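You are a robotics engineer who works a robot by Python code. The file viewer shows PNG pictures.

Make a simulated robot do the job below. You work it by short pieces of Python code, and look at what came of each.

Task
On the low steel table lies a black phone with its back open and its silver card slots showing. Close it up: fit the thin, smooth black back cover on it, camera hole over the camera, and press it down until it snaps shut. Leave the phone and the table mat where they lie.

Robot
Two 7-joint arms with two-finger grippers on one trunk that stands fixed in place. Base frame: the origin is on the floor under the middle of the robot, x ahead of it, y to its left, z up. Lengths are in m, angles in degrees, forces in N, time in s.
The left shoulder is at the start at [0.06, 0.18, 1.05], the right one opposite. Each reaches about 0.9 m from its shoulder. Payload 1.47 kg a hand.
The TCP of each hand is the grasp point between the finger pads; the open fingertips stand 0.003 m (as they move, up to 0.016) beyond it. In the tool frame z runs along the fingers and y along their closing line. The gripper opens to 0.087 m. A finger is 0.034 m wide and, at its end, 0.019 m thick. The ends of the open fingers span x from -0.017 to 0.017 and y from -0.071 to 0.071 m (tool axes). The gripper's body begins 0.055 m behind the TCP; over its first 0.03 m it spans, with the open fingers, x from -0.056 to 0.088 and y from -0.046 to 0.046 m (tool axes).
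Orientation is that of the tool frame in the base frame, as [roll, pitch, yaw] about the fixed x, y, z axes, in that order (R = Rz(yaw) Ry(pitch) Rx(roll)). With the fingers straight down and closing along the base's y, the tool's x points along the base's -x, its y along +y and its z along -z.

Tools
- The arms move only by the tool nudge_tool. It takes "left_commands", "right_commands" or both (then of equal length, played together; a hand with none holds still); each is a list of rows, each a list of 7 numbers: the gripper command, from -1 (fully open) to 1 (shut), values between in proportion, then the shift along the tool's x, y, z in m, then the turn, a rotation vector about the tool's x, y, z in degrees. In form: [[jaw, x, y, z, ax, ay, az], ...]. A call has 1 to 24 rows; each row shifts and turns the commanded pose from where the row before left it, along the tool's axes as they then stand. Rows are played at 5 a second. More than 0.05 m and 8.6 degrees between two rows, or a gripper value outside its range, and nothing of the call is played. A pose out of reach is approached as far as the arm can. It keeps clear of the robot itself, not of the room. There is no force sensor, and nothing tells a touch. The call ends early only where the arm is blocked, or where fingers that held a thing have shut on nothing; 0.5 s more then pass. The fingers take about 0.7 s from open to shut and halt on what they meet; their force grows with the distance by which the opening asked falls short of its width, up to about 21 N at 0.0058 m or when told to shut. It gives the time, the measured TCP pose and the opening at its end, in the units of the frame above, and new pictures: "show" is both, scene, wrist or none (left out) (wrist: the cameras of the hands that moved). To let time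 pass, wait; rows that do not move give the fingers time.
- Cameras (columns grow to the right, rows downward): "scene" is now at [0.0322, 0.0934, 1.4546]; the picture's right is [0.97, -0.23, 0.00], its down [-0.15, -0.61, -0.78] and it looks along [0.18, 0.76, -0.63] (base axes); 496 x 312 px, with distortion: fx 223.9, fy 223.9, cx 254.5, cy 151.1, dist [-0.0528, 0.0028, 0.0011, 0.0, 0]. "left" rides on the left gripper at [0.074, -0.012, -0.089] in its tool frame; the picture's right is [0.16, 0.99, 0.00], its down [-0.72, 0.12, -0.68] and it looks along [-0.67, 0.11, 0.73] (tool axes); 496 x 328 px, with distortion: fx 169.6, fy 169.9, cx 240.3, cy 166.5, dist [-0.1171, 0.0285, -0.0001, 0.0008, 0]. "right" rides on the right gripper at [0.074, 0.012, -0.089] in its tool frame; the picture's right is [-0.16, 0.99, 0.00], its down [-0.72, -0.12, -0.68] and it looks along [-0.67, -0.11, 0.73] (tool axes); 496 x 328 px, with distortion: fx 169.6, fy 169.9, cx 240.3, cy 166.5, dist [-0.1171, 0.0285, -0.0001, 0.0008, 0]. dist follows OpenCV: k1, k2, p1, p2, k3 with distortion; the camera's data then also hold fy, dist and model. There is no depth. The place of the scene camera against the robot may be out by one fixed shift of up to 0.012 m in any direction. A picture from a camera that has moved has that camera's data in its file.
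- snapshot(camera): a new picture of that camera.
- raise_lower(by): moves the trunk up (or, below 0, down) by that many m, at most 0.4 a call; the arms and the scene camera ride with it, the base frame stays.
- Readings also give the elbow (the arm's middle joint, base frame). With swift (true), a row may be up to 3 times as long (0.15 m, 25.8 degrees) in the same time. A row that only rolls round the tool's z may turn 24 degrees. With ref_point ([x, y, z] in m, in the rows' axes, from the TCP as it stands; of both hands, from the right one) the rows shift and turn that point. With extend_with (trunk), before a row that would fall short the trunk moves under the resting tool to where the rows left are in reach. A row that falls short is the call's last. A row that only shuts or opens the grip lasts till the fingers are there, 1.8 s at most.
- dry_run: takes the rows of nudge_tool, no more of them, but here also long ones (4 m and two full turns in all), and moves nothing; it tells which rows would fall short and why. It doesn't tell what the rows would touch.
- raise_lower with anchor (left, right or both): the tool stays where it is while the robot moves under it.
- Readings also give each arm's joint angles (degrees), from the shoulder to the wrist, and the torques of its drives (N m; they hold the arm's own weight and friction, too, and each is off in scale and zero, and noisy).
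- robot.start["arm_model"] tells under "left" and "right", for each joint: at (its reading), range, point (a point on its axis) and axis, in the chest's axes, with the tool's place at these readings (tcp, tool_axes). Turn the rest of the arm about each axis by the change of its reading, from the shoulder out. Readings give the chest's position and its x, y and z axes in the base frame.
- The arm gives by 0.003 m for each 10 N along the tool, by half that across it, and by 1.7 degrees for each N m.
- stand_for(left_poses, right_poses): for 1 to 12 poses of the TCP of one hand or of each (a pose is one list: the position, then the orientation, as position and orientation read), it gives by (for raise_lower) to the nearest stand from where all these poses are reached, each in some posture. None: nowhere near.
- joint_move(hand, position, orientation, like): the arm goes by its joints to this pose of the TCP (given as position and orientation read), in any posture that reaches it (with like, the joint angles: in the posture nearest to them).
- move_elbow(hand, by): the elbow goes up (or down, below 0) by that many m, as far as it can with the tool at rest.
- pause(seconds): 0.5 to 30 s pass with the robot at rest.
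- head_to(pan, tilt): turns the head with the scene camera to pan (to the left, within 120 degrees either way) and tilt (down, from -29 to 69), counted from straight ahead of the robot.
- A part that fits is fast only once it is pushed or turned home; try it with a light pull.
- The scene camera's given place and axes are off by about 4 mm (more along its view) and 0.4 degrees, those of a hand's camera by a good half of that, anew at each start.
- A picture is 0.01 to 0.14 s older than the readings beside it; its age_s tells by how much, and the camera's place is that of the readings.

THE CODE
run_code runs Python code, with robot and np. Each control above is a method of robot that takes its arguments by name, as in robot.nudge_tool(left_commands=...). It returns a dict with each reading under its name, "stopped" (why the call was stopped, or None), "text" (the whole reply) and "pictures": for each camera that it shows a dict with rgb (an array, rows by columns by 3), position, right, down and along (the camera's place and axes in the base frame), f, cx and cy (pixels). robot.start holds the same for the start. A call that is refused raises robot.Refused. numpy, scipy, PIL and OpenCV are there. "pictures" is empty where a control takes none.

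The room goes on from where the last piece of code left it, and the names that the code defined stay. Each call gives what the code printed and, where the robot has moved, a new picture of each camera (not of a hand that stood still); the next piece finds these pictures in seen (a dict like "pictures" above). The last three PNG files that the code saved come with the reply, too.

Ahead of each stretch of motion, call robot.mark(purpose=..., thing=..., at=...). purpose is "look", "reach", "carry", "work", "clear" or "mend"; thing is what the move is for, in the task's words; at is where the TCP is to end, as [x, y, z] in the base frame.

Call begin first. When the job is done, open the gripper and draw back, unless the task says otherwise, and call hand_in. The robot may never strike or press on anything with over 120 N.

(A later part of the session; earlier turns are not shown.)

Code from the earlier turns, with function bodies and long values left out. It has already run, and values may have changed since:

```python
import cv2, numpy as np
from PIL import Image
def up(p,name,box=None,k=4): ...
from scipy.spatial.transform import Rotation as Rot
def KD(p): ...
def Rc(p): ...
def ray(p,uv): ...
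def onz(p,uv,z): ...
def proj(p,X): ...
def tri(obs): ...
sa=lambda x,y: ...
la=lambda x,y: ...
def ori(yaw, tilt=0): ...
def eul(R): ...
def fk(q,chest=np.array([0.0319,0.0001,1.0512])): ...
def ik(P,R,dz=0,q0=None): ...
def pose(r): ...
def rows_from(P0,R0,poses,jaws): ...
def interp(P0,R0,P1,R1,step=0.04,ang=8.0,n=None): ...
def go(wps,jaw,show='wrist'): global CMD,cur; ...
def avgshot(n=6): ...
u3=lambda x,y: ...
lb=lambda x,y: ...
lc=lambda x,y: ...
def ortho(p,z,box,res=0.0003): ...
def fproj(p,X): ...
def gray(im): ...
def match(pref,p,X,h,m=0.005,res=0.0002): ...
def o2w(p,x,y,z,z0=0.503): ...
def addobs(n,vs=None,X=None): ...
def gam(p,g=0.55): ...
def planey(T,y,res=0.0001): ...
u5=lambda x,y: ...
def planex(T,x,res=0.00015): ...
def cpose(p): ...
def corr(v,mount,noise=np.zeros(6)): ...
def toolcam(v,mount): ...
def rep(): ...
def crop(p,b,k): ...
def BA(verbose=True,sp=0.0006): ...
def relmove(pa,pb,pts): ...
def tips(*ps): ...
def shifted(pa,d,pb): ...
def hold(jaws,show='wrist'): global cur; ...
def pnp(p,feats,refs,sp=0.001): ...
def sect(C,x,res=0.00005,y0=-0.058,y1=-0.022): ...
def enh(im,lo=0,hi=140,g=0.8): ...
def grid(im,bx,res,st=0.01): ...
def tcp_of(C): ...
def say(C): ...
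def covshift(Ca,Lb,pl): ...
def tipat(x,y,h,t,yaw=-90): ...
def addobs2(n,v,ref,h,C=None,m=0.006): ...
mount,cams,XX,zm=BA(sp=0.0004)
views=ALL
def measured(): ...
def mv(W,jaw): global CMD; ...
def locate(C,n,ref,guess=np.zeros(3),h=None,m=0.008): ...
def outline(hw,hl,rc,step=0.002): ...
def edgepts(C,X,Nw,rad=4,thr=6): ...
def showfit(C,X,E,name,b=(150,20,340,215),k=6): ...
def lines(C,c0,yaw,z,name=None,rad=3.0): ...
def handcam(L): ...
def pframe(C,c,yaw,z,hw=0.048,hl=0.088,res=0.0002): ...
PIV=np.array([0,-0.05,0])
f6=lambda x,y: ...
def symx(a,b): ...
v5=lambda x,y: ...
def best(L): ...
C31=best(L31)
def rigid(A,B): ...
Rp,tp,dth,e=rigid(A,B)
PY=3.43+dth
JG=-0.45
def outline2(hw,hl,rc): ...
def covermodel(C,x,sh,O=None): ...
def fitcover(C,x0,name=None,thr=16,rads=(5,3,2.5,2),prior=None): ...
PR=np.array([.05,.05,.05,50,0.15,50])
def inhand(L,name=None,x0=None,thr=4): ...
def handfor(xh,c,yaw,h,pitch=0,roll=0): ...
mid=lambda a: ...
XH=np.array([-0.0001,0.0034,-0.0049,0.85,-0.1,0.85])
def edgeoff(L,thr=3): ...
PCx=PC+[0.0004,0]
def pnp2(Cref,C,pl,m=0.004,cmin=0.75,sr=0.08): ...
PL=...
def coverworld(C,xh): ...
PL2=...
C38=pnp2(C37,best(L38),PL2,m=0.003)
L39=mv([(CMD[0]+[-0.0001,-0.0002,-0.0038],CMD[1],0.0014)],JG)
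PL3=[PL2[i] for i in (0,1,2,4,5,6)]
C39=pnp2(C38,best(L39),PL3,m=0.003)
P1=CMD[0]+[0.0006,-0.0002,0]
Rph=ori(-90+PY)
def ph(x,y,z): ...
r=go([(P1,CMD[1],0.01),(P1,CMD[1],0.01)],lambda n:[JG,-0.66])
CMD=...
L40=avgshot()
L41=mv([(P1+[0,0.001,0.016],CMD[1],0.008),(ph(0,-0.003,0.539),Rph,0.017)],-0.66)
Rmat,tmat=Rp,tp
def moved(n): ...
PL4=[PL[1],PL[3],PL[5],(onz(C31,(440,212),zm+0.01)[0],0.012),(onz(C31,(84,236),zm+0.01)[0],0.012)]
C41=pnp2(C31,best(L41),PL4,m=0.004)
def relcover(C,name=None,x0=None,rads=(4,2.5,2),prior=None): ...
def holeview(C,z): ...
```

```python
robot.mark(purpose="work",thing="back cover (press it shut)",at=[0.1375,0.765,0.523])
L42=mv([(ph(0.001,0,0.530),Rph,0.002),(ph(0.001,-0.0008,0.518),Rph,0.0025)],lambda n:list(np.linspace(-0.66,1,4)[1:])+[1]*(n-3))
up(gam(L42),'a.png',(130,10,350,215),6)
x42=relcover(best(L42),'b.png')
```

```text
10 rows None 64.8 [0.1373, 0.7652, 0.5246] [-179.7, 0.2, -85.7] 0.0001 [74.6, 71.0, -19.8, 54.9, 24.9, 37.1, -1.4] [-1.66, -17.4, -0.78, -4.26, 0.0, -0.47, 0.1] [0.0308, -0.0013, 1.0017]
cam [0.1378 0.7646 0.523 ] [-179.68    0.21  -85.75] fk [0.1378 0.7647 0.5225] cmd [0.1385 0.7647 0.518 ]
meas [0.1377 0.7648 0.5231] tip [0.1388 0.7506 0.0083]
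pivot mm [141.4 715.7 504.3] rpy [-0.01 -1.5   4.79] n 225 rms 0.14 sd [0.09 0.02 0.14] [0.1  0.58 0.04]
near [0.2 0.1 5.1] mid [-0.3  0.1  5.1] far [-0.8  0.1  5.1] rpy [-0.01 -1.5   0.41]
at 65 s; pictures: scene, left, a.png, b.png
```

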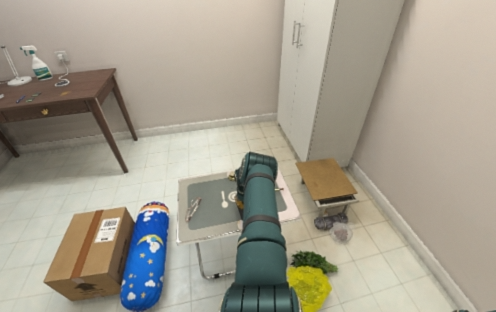

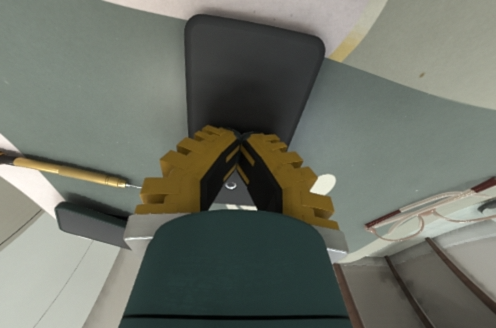

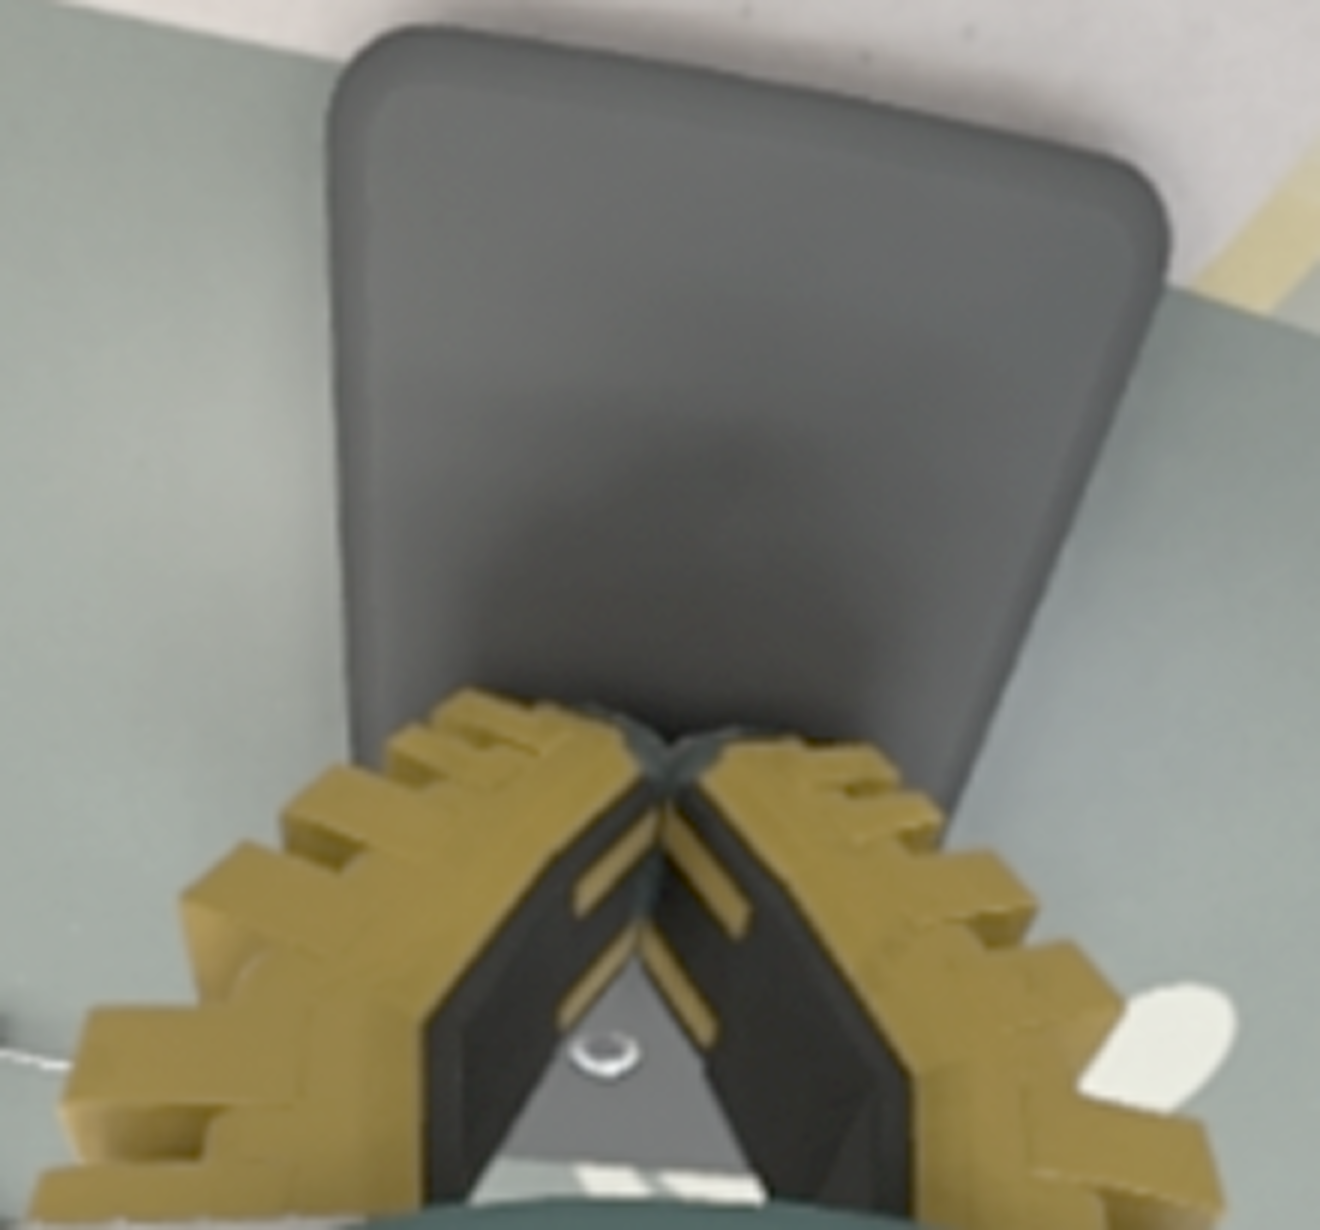

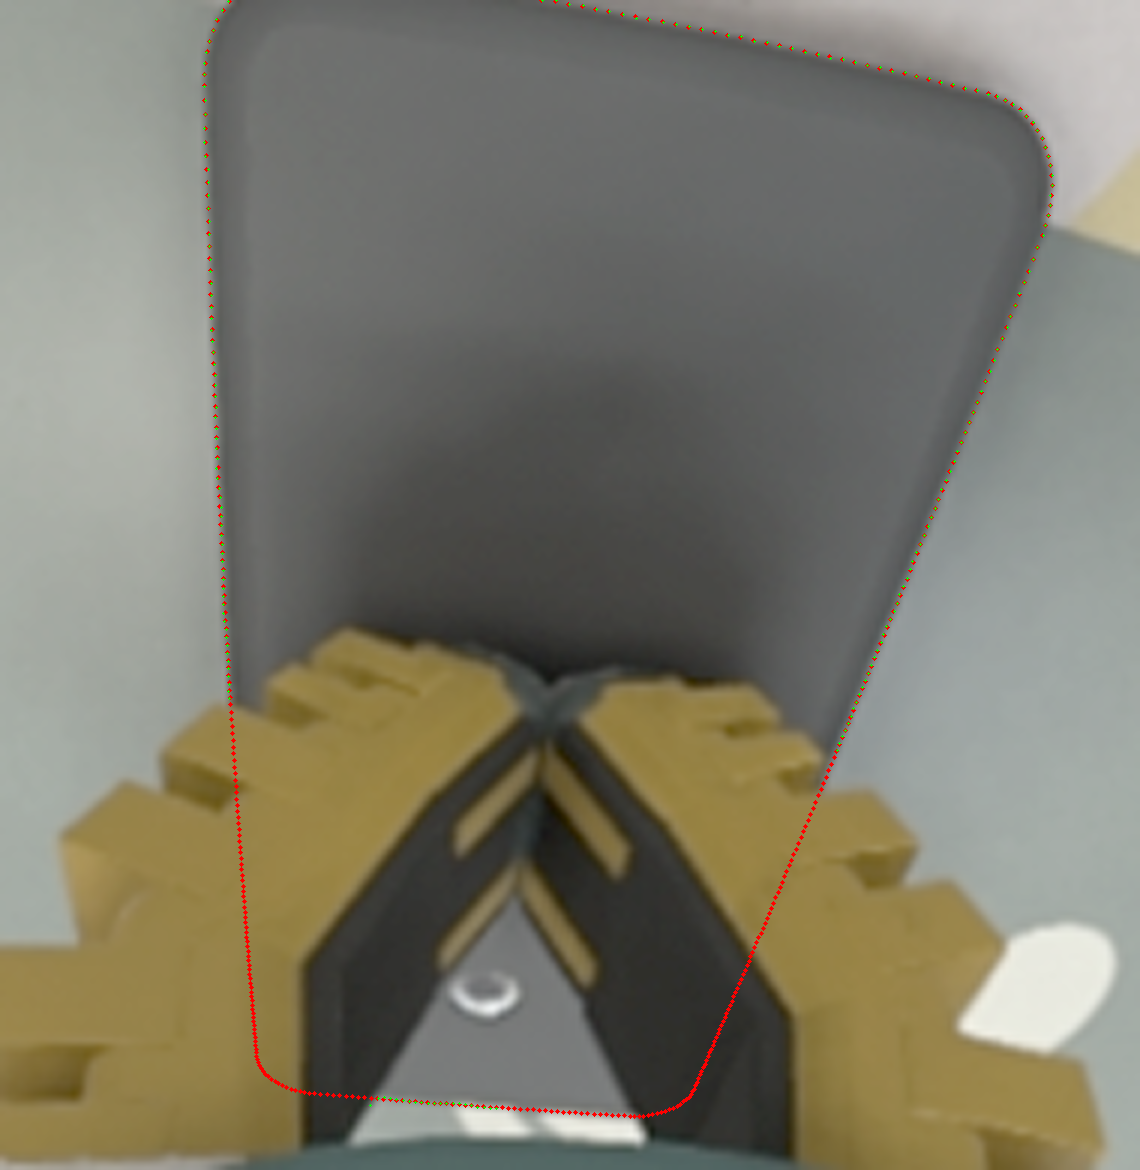

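```python
L43=mv([(ph(0.001,-0.0016,0.5135),Rph,0.002)],1)
x43=relcover(best(L43),None,x42)
L44=mv([(ph(0.0005,0,0.526),Rph,0.005),(ph(0.0005,0,0.533),Rph,0.0024)],lambda n:[1]*(n-3)+[0.4,-0.2,-0.66])
x44=relcover(best(L44),'b.png',x42)
Image.fromarray(np.hstack([holeview(best(L41),zm+0.0118),holeview(best(L43),zm+0.0093),holeview(best(L44),zm+0.0093)])).save('a.png')
```

```text
3 rows None 65.6 [0.1369, 0.7654, 0.5239] [-179.7, 0.2, -85.8] 0.0001 [74.6, 71.3, -19.8, 54.4, 24.9, 37.3, -1.3] [-1.84, -13.71, -0.44, -4.12, 0.08, -1.13, 0.18] [0.0292, -0.0031, 1.0014]
cam [0.1367 0.7651 0.5232] [-179.6     0.19  -85.9 ] fk [0.1374 0.7634 0.521 ] cmd [0.1386 0.7639 0.5135]
meas [0.1371 0.7643 0.5223] tip [0.1382 0.7501 0.0074]
pivot mm [140.6 715.1 504. ] rpy [-0.13 -2.01  4.65] n 219 rms 0.14 sd [0.09 0.02 0.14] [0.11 0.58 0.04]
near [-0.7 -0.4  4.9] mid [-1.  -0.4  4.7] far [-1.3 -0.4  4.6] rpy [-0.13 -2.01  0.28]
6 rows None 67.1 [0.1358, 0.7649, 0.5343] [-179.7, 0.2, -85.5] 0.0736 [74.4, 69.3, -19.7, 56.9, 24.9, 36.9, -1.6] [-2.37, -24.06, -2.09, -5.66, -0.16, 0.24, 0.13] [0.0296, -0.0003, 1.0011]
cam [0.1364 0.7652 0.5333] [-179.71    0.04  -85.49] fk [0.136  0.7652 0.5317] cmd [0.138  0.7655 0.533 ]
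meas [0.1361 0.7651 0.5327] tip [0.1373 0.7509 0.0179]
pivot mm [140.9 716.1 505. ] rpy [-0.18 -0.07  4.76] n 412 rms 0.14 sd [0.03 0.02 0.07] [0.04 0.15 0.02]
near [-0.2  0.6  5.9] mid [-0.7  0.6  5.7] far [-1.2  0.6  5.5] rpy [-0.18 -0.07  0.39]
at 67 s; pictures: scene, left, b.png, a.png
```

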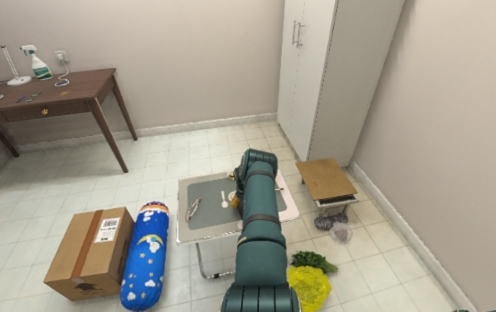

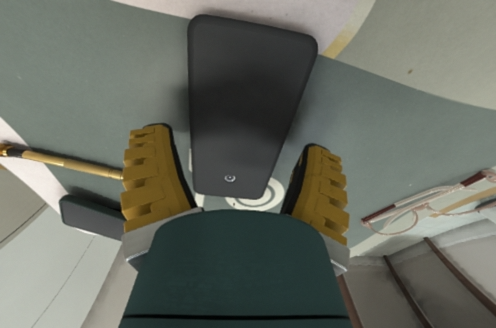

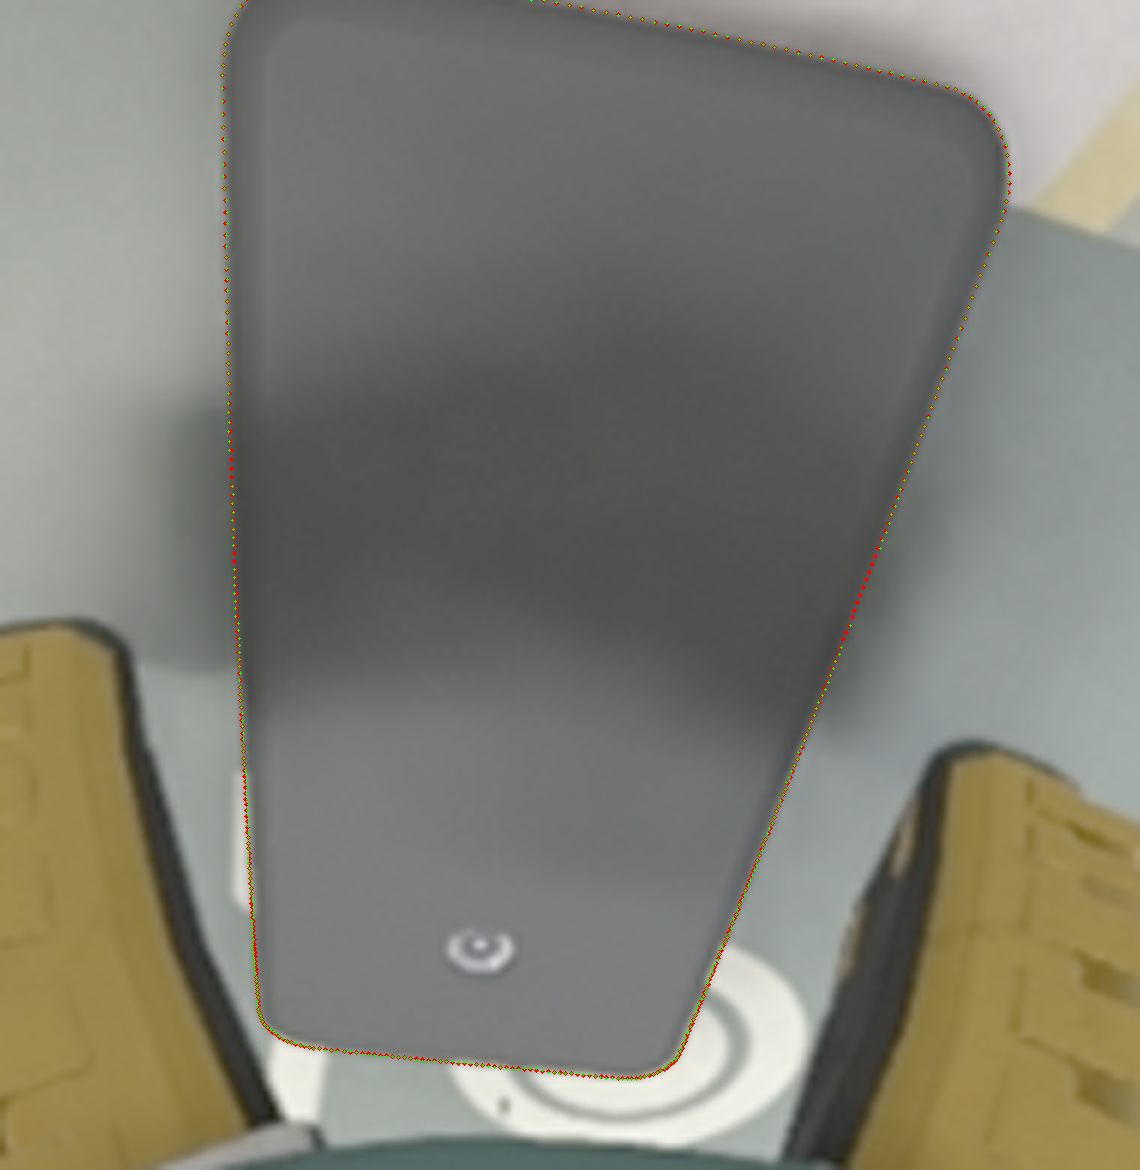

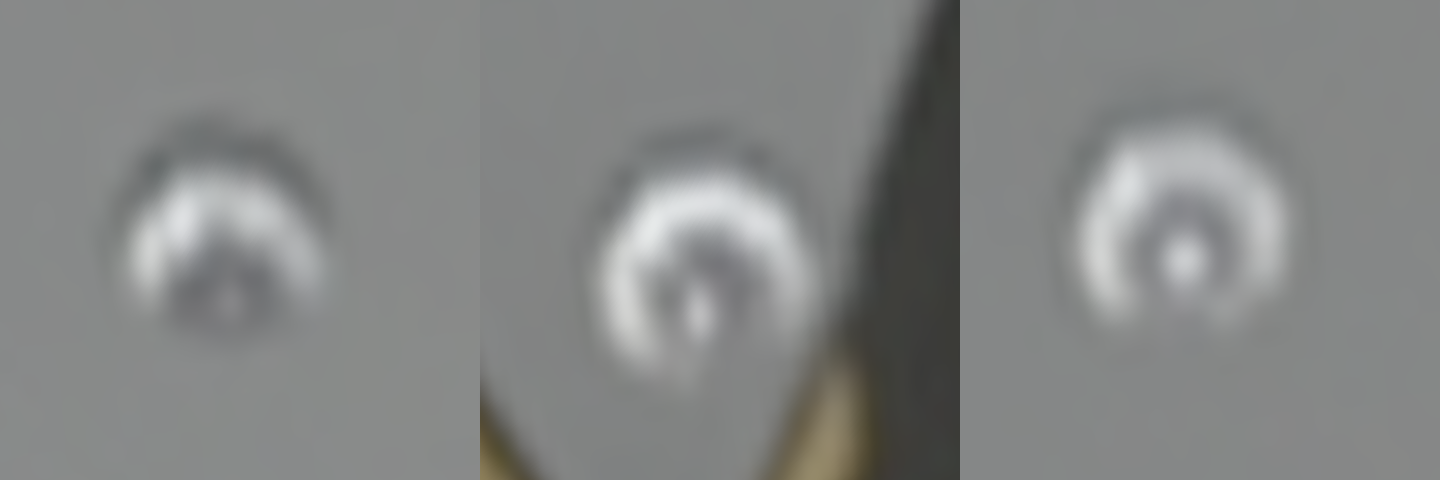

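```python
robot.mark(purpose="work",thing="back cover (light pull)",at=[0.137,0.766,0.515])
L45=mv([(ph(0.0003,0.0003,0.5135),Rph,0.005)],-0.66)
x45=relcover(best(L45),None,x44,prior=PR)
xh=fitcover(handcam(L45),[0,-0.05,-0.0085,0,0,0],None,thr=8,prior=PR)
```

```text
4 rows None 68.3 [0.1378, 0.7651, 0.5133] [-179.7, 0.2, -85.6] 0.0736 [75.1, 72.8, -19.7, 52.7, 24.9, 37.5, -0.9] [-2.61, -24.31, -1.78, -5.51, -0.07, 0.04, 0.22] [0.0297, -0.0002, 1.0011]
cam [0.1379 0.7663 0.5128] [-179.67    0.17  -85.56] fk [0.1357 0.7658 0.5115] cmd [0.1378 0.7658 0.5135]
meas [0.1368 0.7657 0.5122] tip [ 0.138   0.7515 -0.0026]
pivot mm [141.4 716.  504.6] rpy [-0.18 -0.09  4.78] n 233 rms 0.12 sd [0.03 0.02 0.05] [0.07 0.15 0.03]
near [0.3 0.4 5.5] mid [-0.2  0.4  5.2] far [-0.7  0.4  5. ] rpy [-0.18 -0.09  0.4 ]
pivot mm [  0.7 -50.   -7.5] rpy [-0.35 -0.01  0.35] n 236 rms 0.13 sd [0.03 0.02 0.05] [0.07 0.15 0.03]
at 68 s; pictures: scene, left
```

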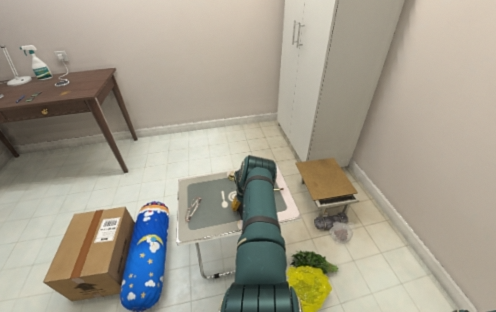

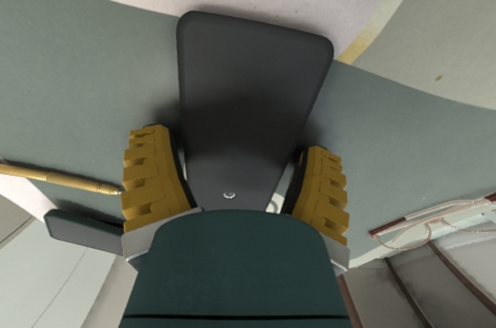

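```python
r=hold([-0.42]);L46=avgshot();views[-1]=(L46,r)
if r['stopped']: CMD=measured()
fitcover(handcam(L46),xh,None,thr=8,prior=PR)
L47=mv([(CMD[0]+[0,0,0.0035],CMD[1],0.0012)],-0.42)
fitcover(handcam(L47),xh,None,thr=8,prior=PR)
x47=relcover(best(L47),None,x45+[0,0,0.002,0,0,0],prior=PR)
Image.fromarray(np.hstack([crop(gam(L),(212,180,246,208),14) for L in (L45,L46,L47)])).save('a.png')
Image.fromarray(np.hstack([crop(gam(L),(150,0,350,215),3) for L in (L46,L47)])).save('b.png')
```

```text
None 69.1 [0.1379, 0.7649, 0.5137] [-179.7, 0.2, -85.5] 0.0651 [75.1, 72.7, -19.7, 52.8, 24.9, 37.4, -0.9] [-2.2, -24.49, -1.3, -5.47, -0.12, 0.11, 0.07]
pivot mm [  0.3 -49.8  -7.8] rpy [-0.43 -0.02  0.38] n 204 rms 0.18 sd [0.03 0.02 0.06] [0.1  0.15 0.04]
3 rows None 70.1 [0.1364, 0.7663, 0.5147] [-179.7, 0.2, -85.5] 0.0641 [75.0, 72.2, -19.6, 53.5, 24.9, 37.3, -1.1] [-2.22, -24.08, -1.62, -6.24, -0.17, 0.23, 0.13] [0.0296, -0.0003, 1.0011]
cam [0.1351 0.7664 0.5154] [-179.62    0.09  -85.4 ] fk [0.1359 0.7653 0.5145] cmd [0.1378 0.7658 0.517 ]
meas [0.1358 0.7658 0.5148] tip [ 0.1371  0.7516 -0.    ]
pivot mm [ -0.  -49.8 -10.4] rpy [-0.37 -0.02  0.03] n 207 rms 0.22 sd [0.03 0.02 0.06] [0.11 0.15 0.05]
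pivot mm [139.9 716.2 504.3] rpy [-0.3  -0.1   4.63] n 207 rms 0.22 sd [0.03 0.02 0.06] [0.11 0.15 0.05]
near [-1.2  0.7  5.3] mid [-1.5  0.7  4.9] far [-1.8  0.7  4.5] rpy [-0.3  -0.1   0.26]
at 70 s; pictures: scene, left, a.png, b.png
```

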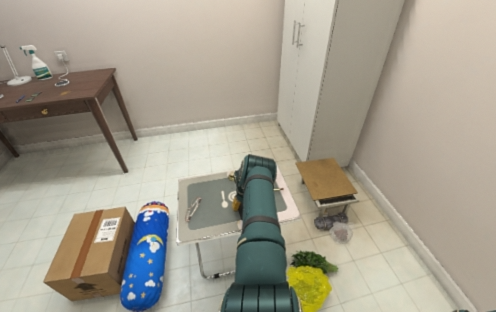

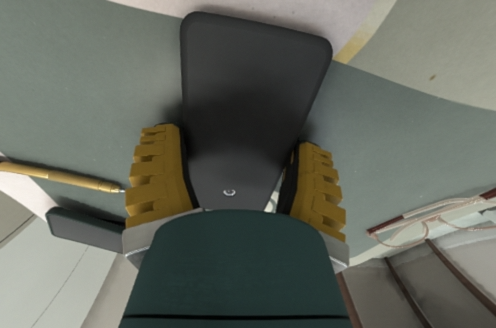

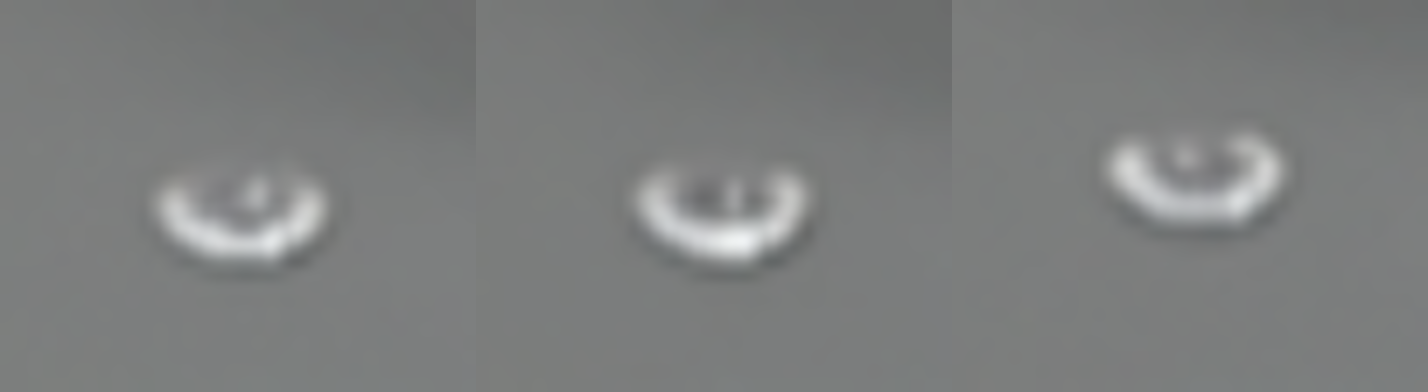

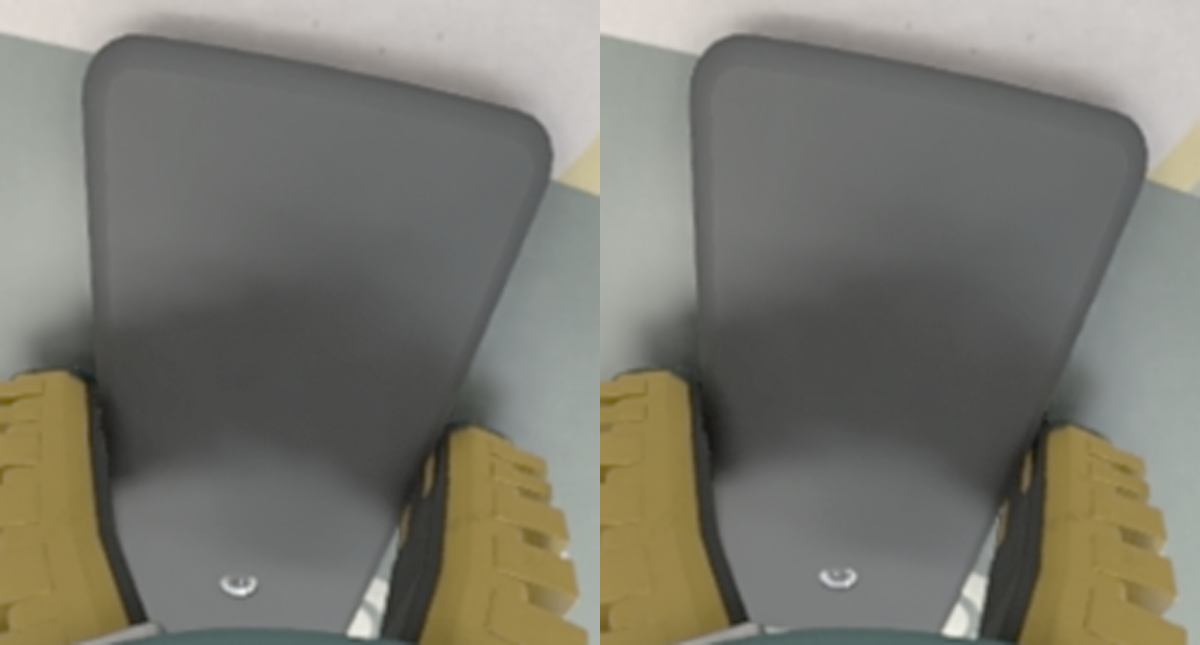

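```python
robot.mark(purpose="clear",thing="phone",at=[0.14,0.70,0.63])
L48=mv([(CMD[0]+[0,0,0.001],CMD[1],0.01),(CMD[0]+[0,-0.003,0.022],CMD[1],0.011),([0.14,0.70,0.63],CMD[1],0.03)],lambda n:[-0.7,-0.85]+[-1]*(n-2))
C48=best(L48)
x48=relcover(C48,None,x45,prior=PR)
for n,ref in (('dot',2),('yel',2),('corner',2)): locate(C48,n,ref,np.array([0.002,-0.008,0]),m=0.005)
up(gam(L48),'a.png',None,3)
```

```text
7 rows None 71.9 [0.1395, 0.6993, 0.6291] [-179.7, 0.3, -85.5] 0.0872 [69.4, 48.3, -18.8, 88.4, 24.5, 26.4, -5.5] [-2.84, -21.95, -1.81, -5.04, -0.18, 0.2, 0.17] [0.0296, -0.0001, 1.0011]
cam [0.1394 0.7    0.63  ] [-179.65    0.19  -85.53] fk [0.1388 0.6997 0.6287] cmd [0.14 0.7  0.63]
meas [0.1391 0.6997 0.6291] tip [0.1403 0.6855 0.1143]
pivot mm [140.3 715.5 503.6] rpy [-0.13 -0.05  4.38] n 428 rms 0.14 sd [0.05 0.08 0.22] [0.09 0.14 0.04]
near [-1.   0.   4.4] mid [-1.   0.   4.3] far [-1.   0.   4.1] rpy [-0.13 -0.05  0.  ]
dot [0.0344 0.688  0.4992] moved mm [ 2.7 -8.2  0. ] 0.94
yel [0.0923 0.6938 0.4992] moved mm [ 1.  -7.7  0. ] 0.99
corner [-0.1217  0.6959  0.4992] moved mm [  2.7 -10.6   0. ] 0.99
at 72 s; pictures: scene, left, a.png
```

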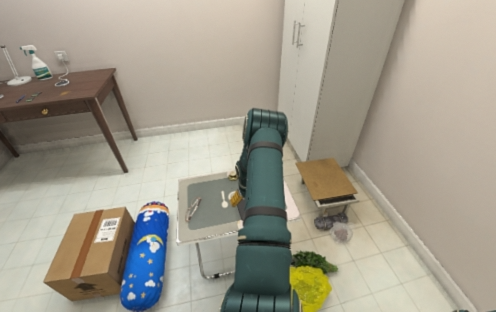

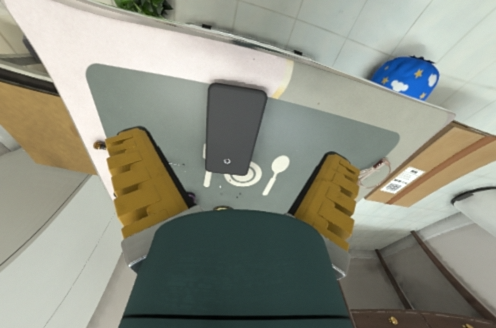

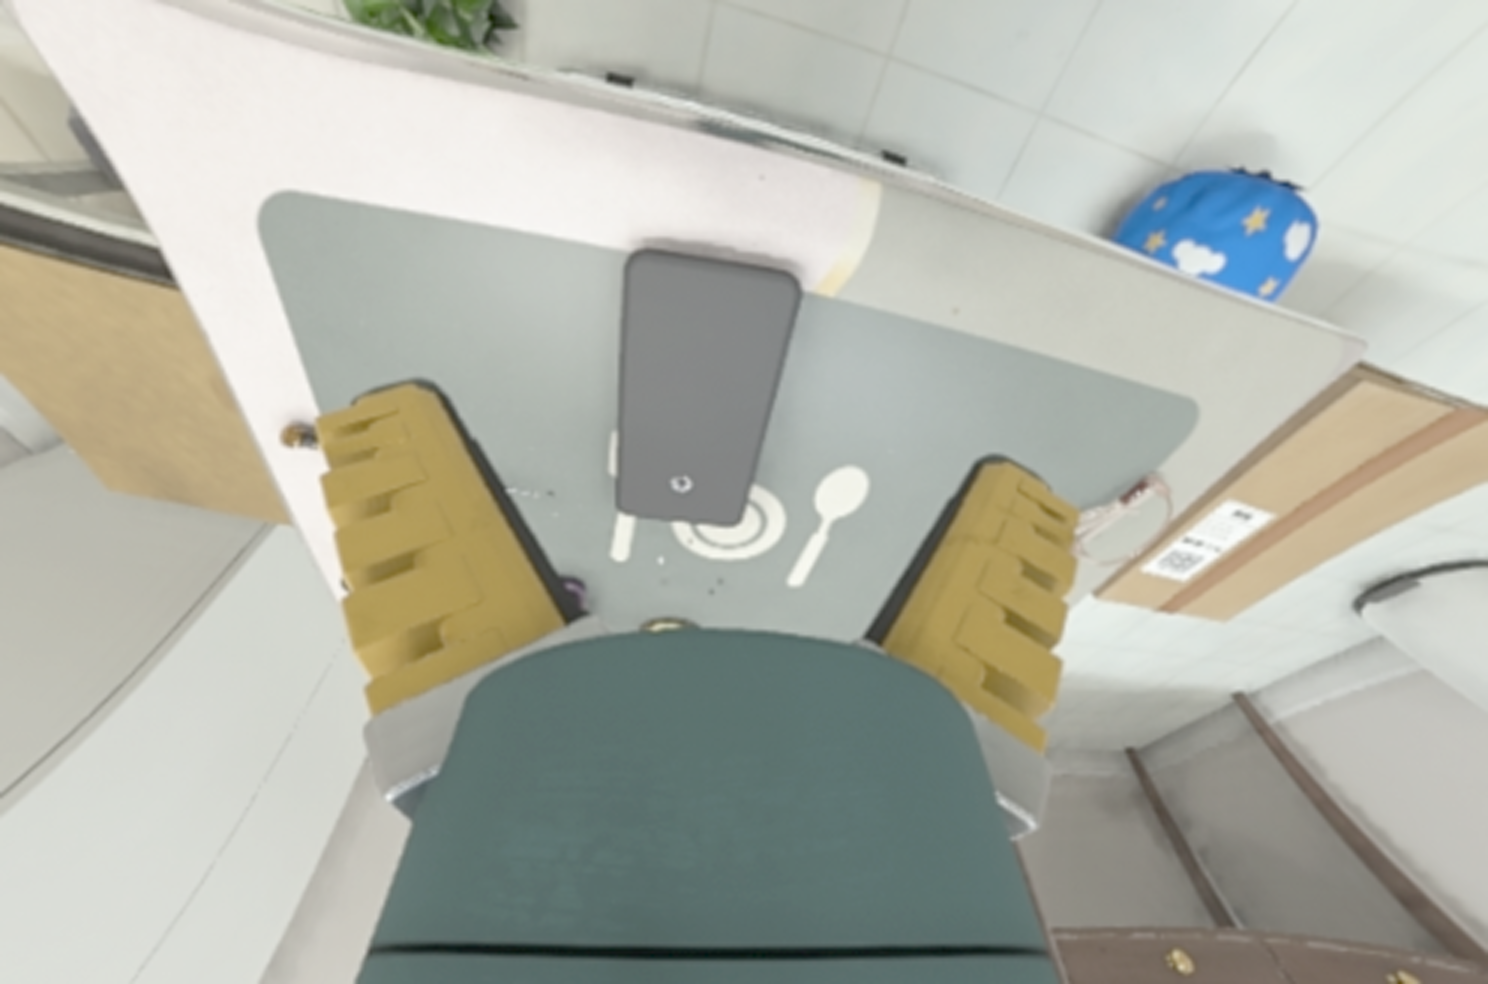

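Request:
hand_in()

```text
Handed in.
```

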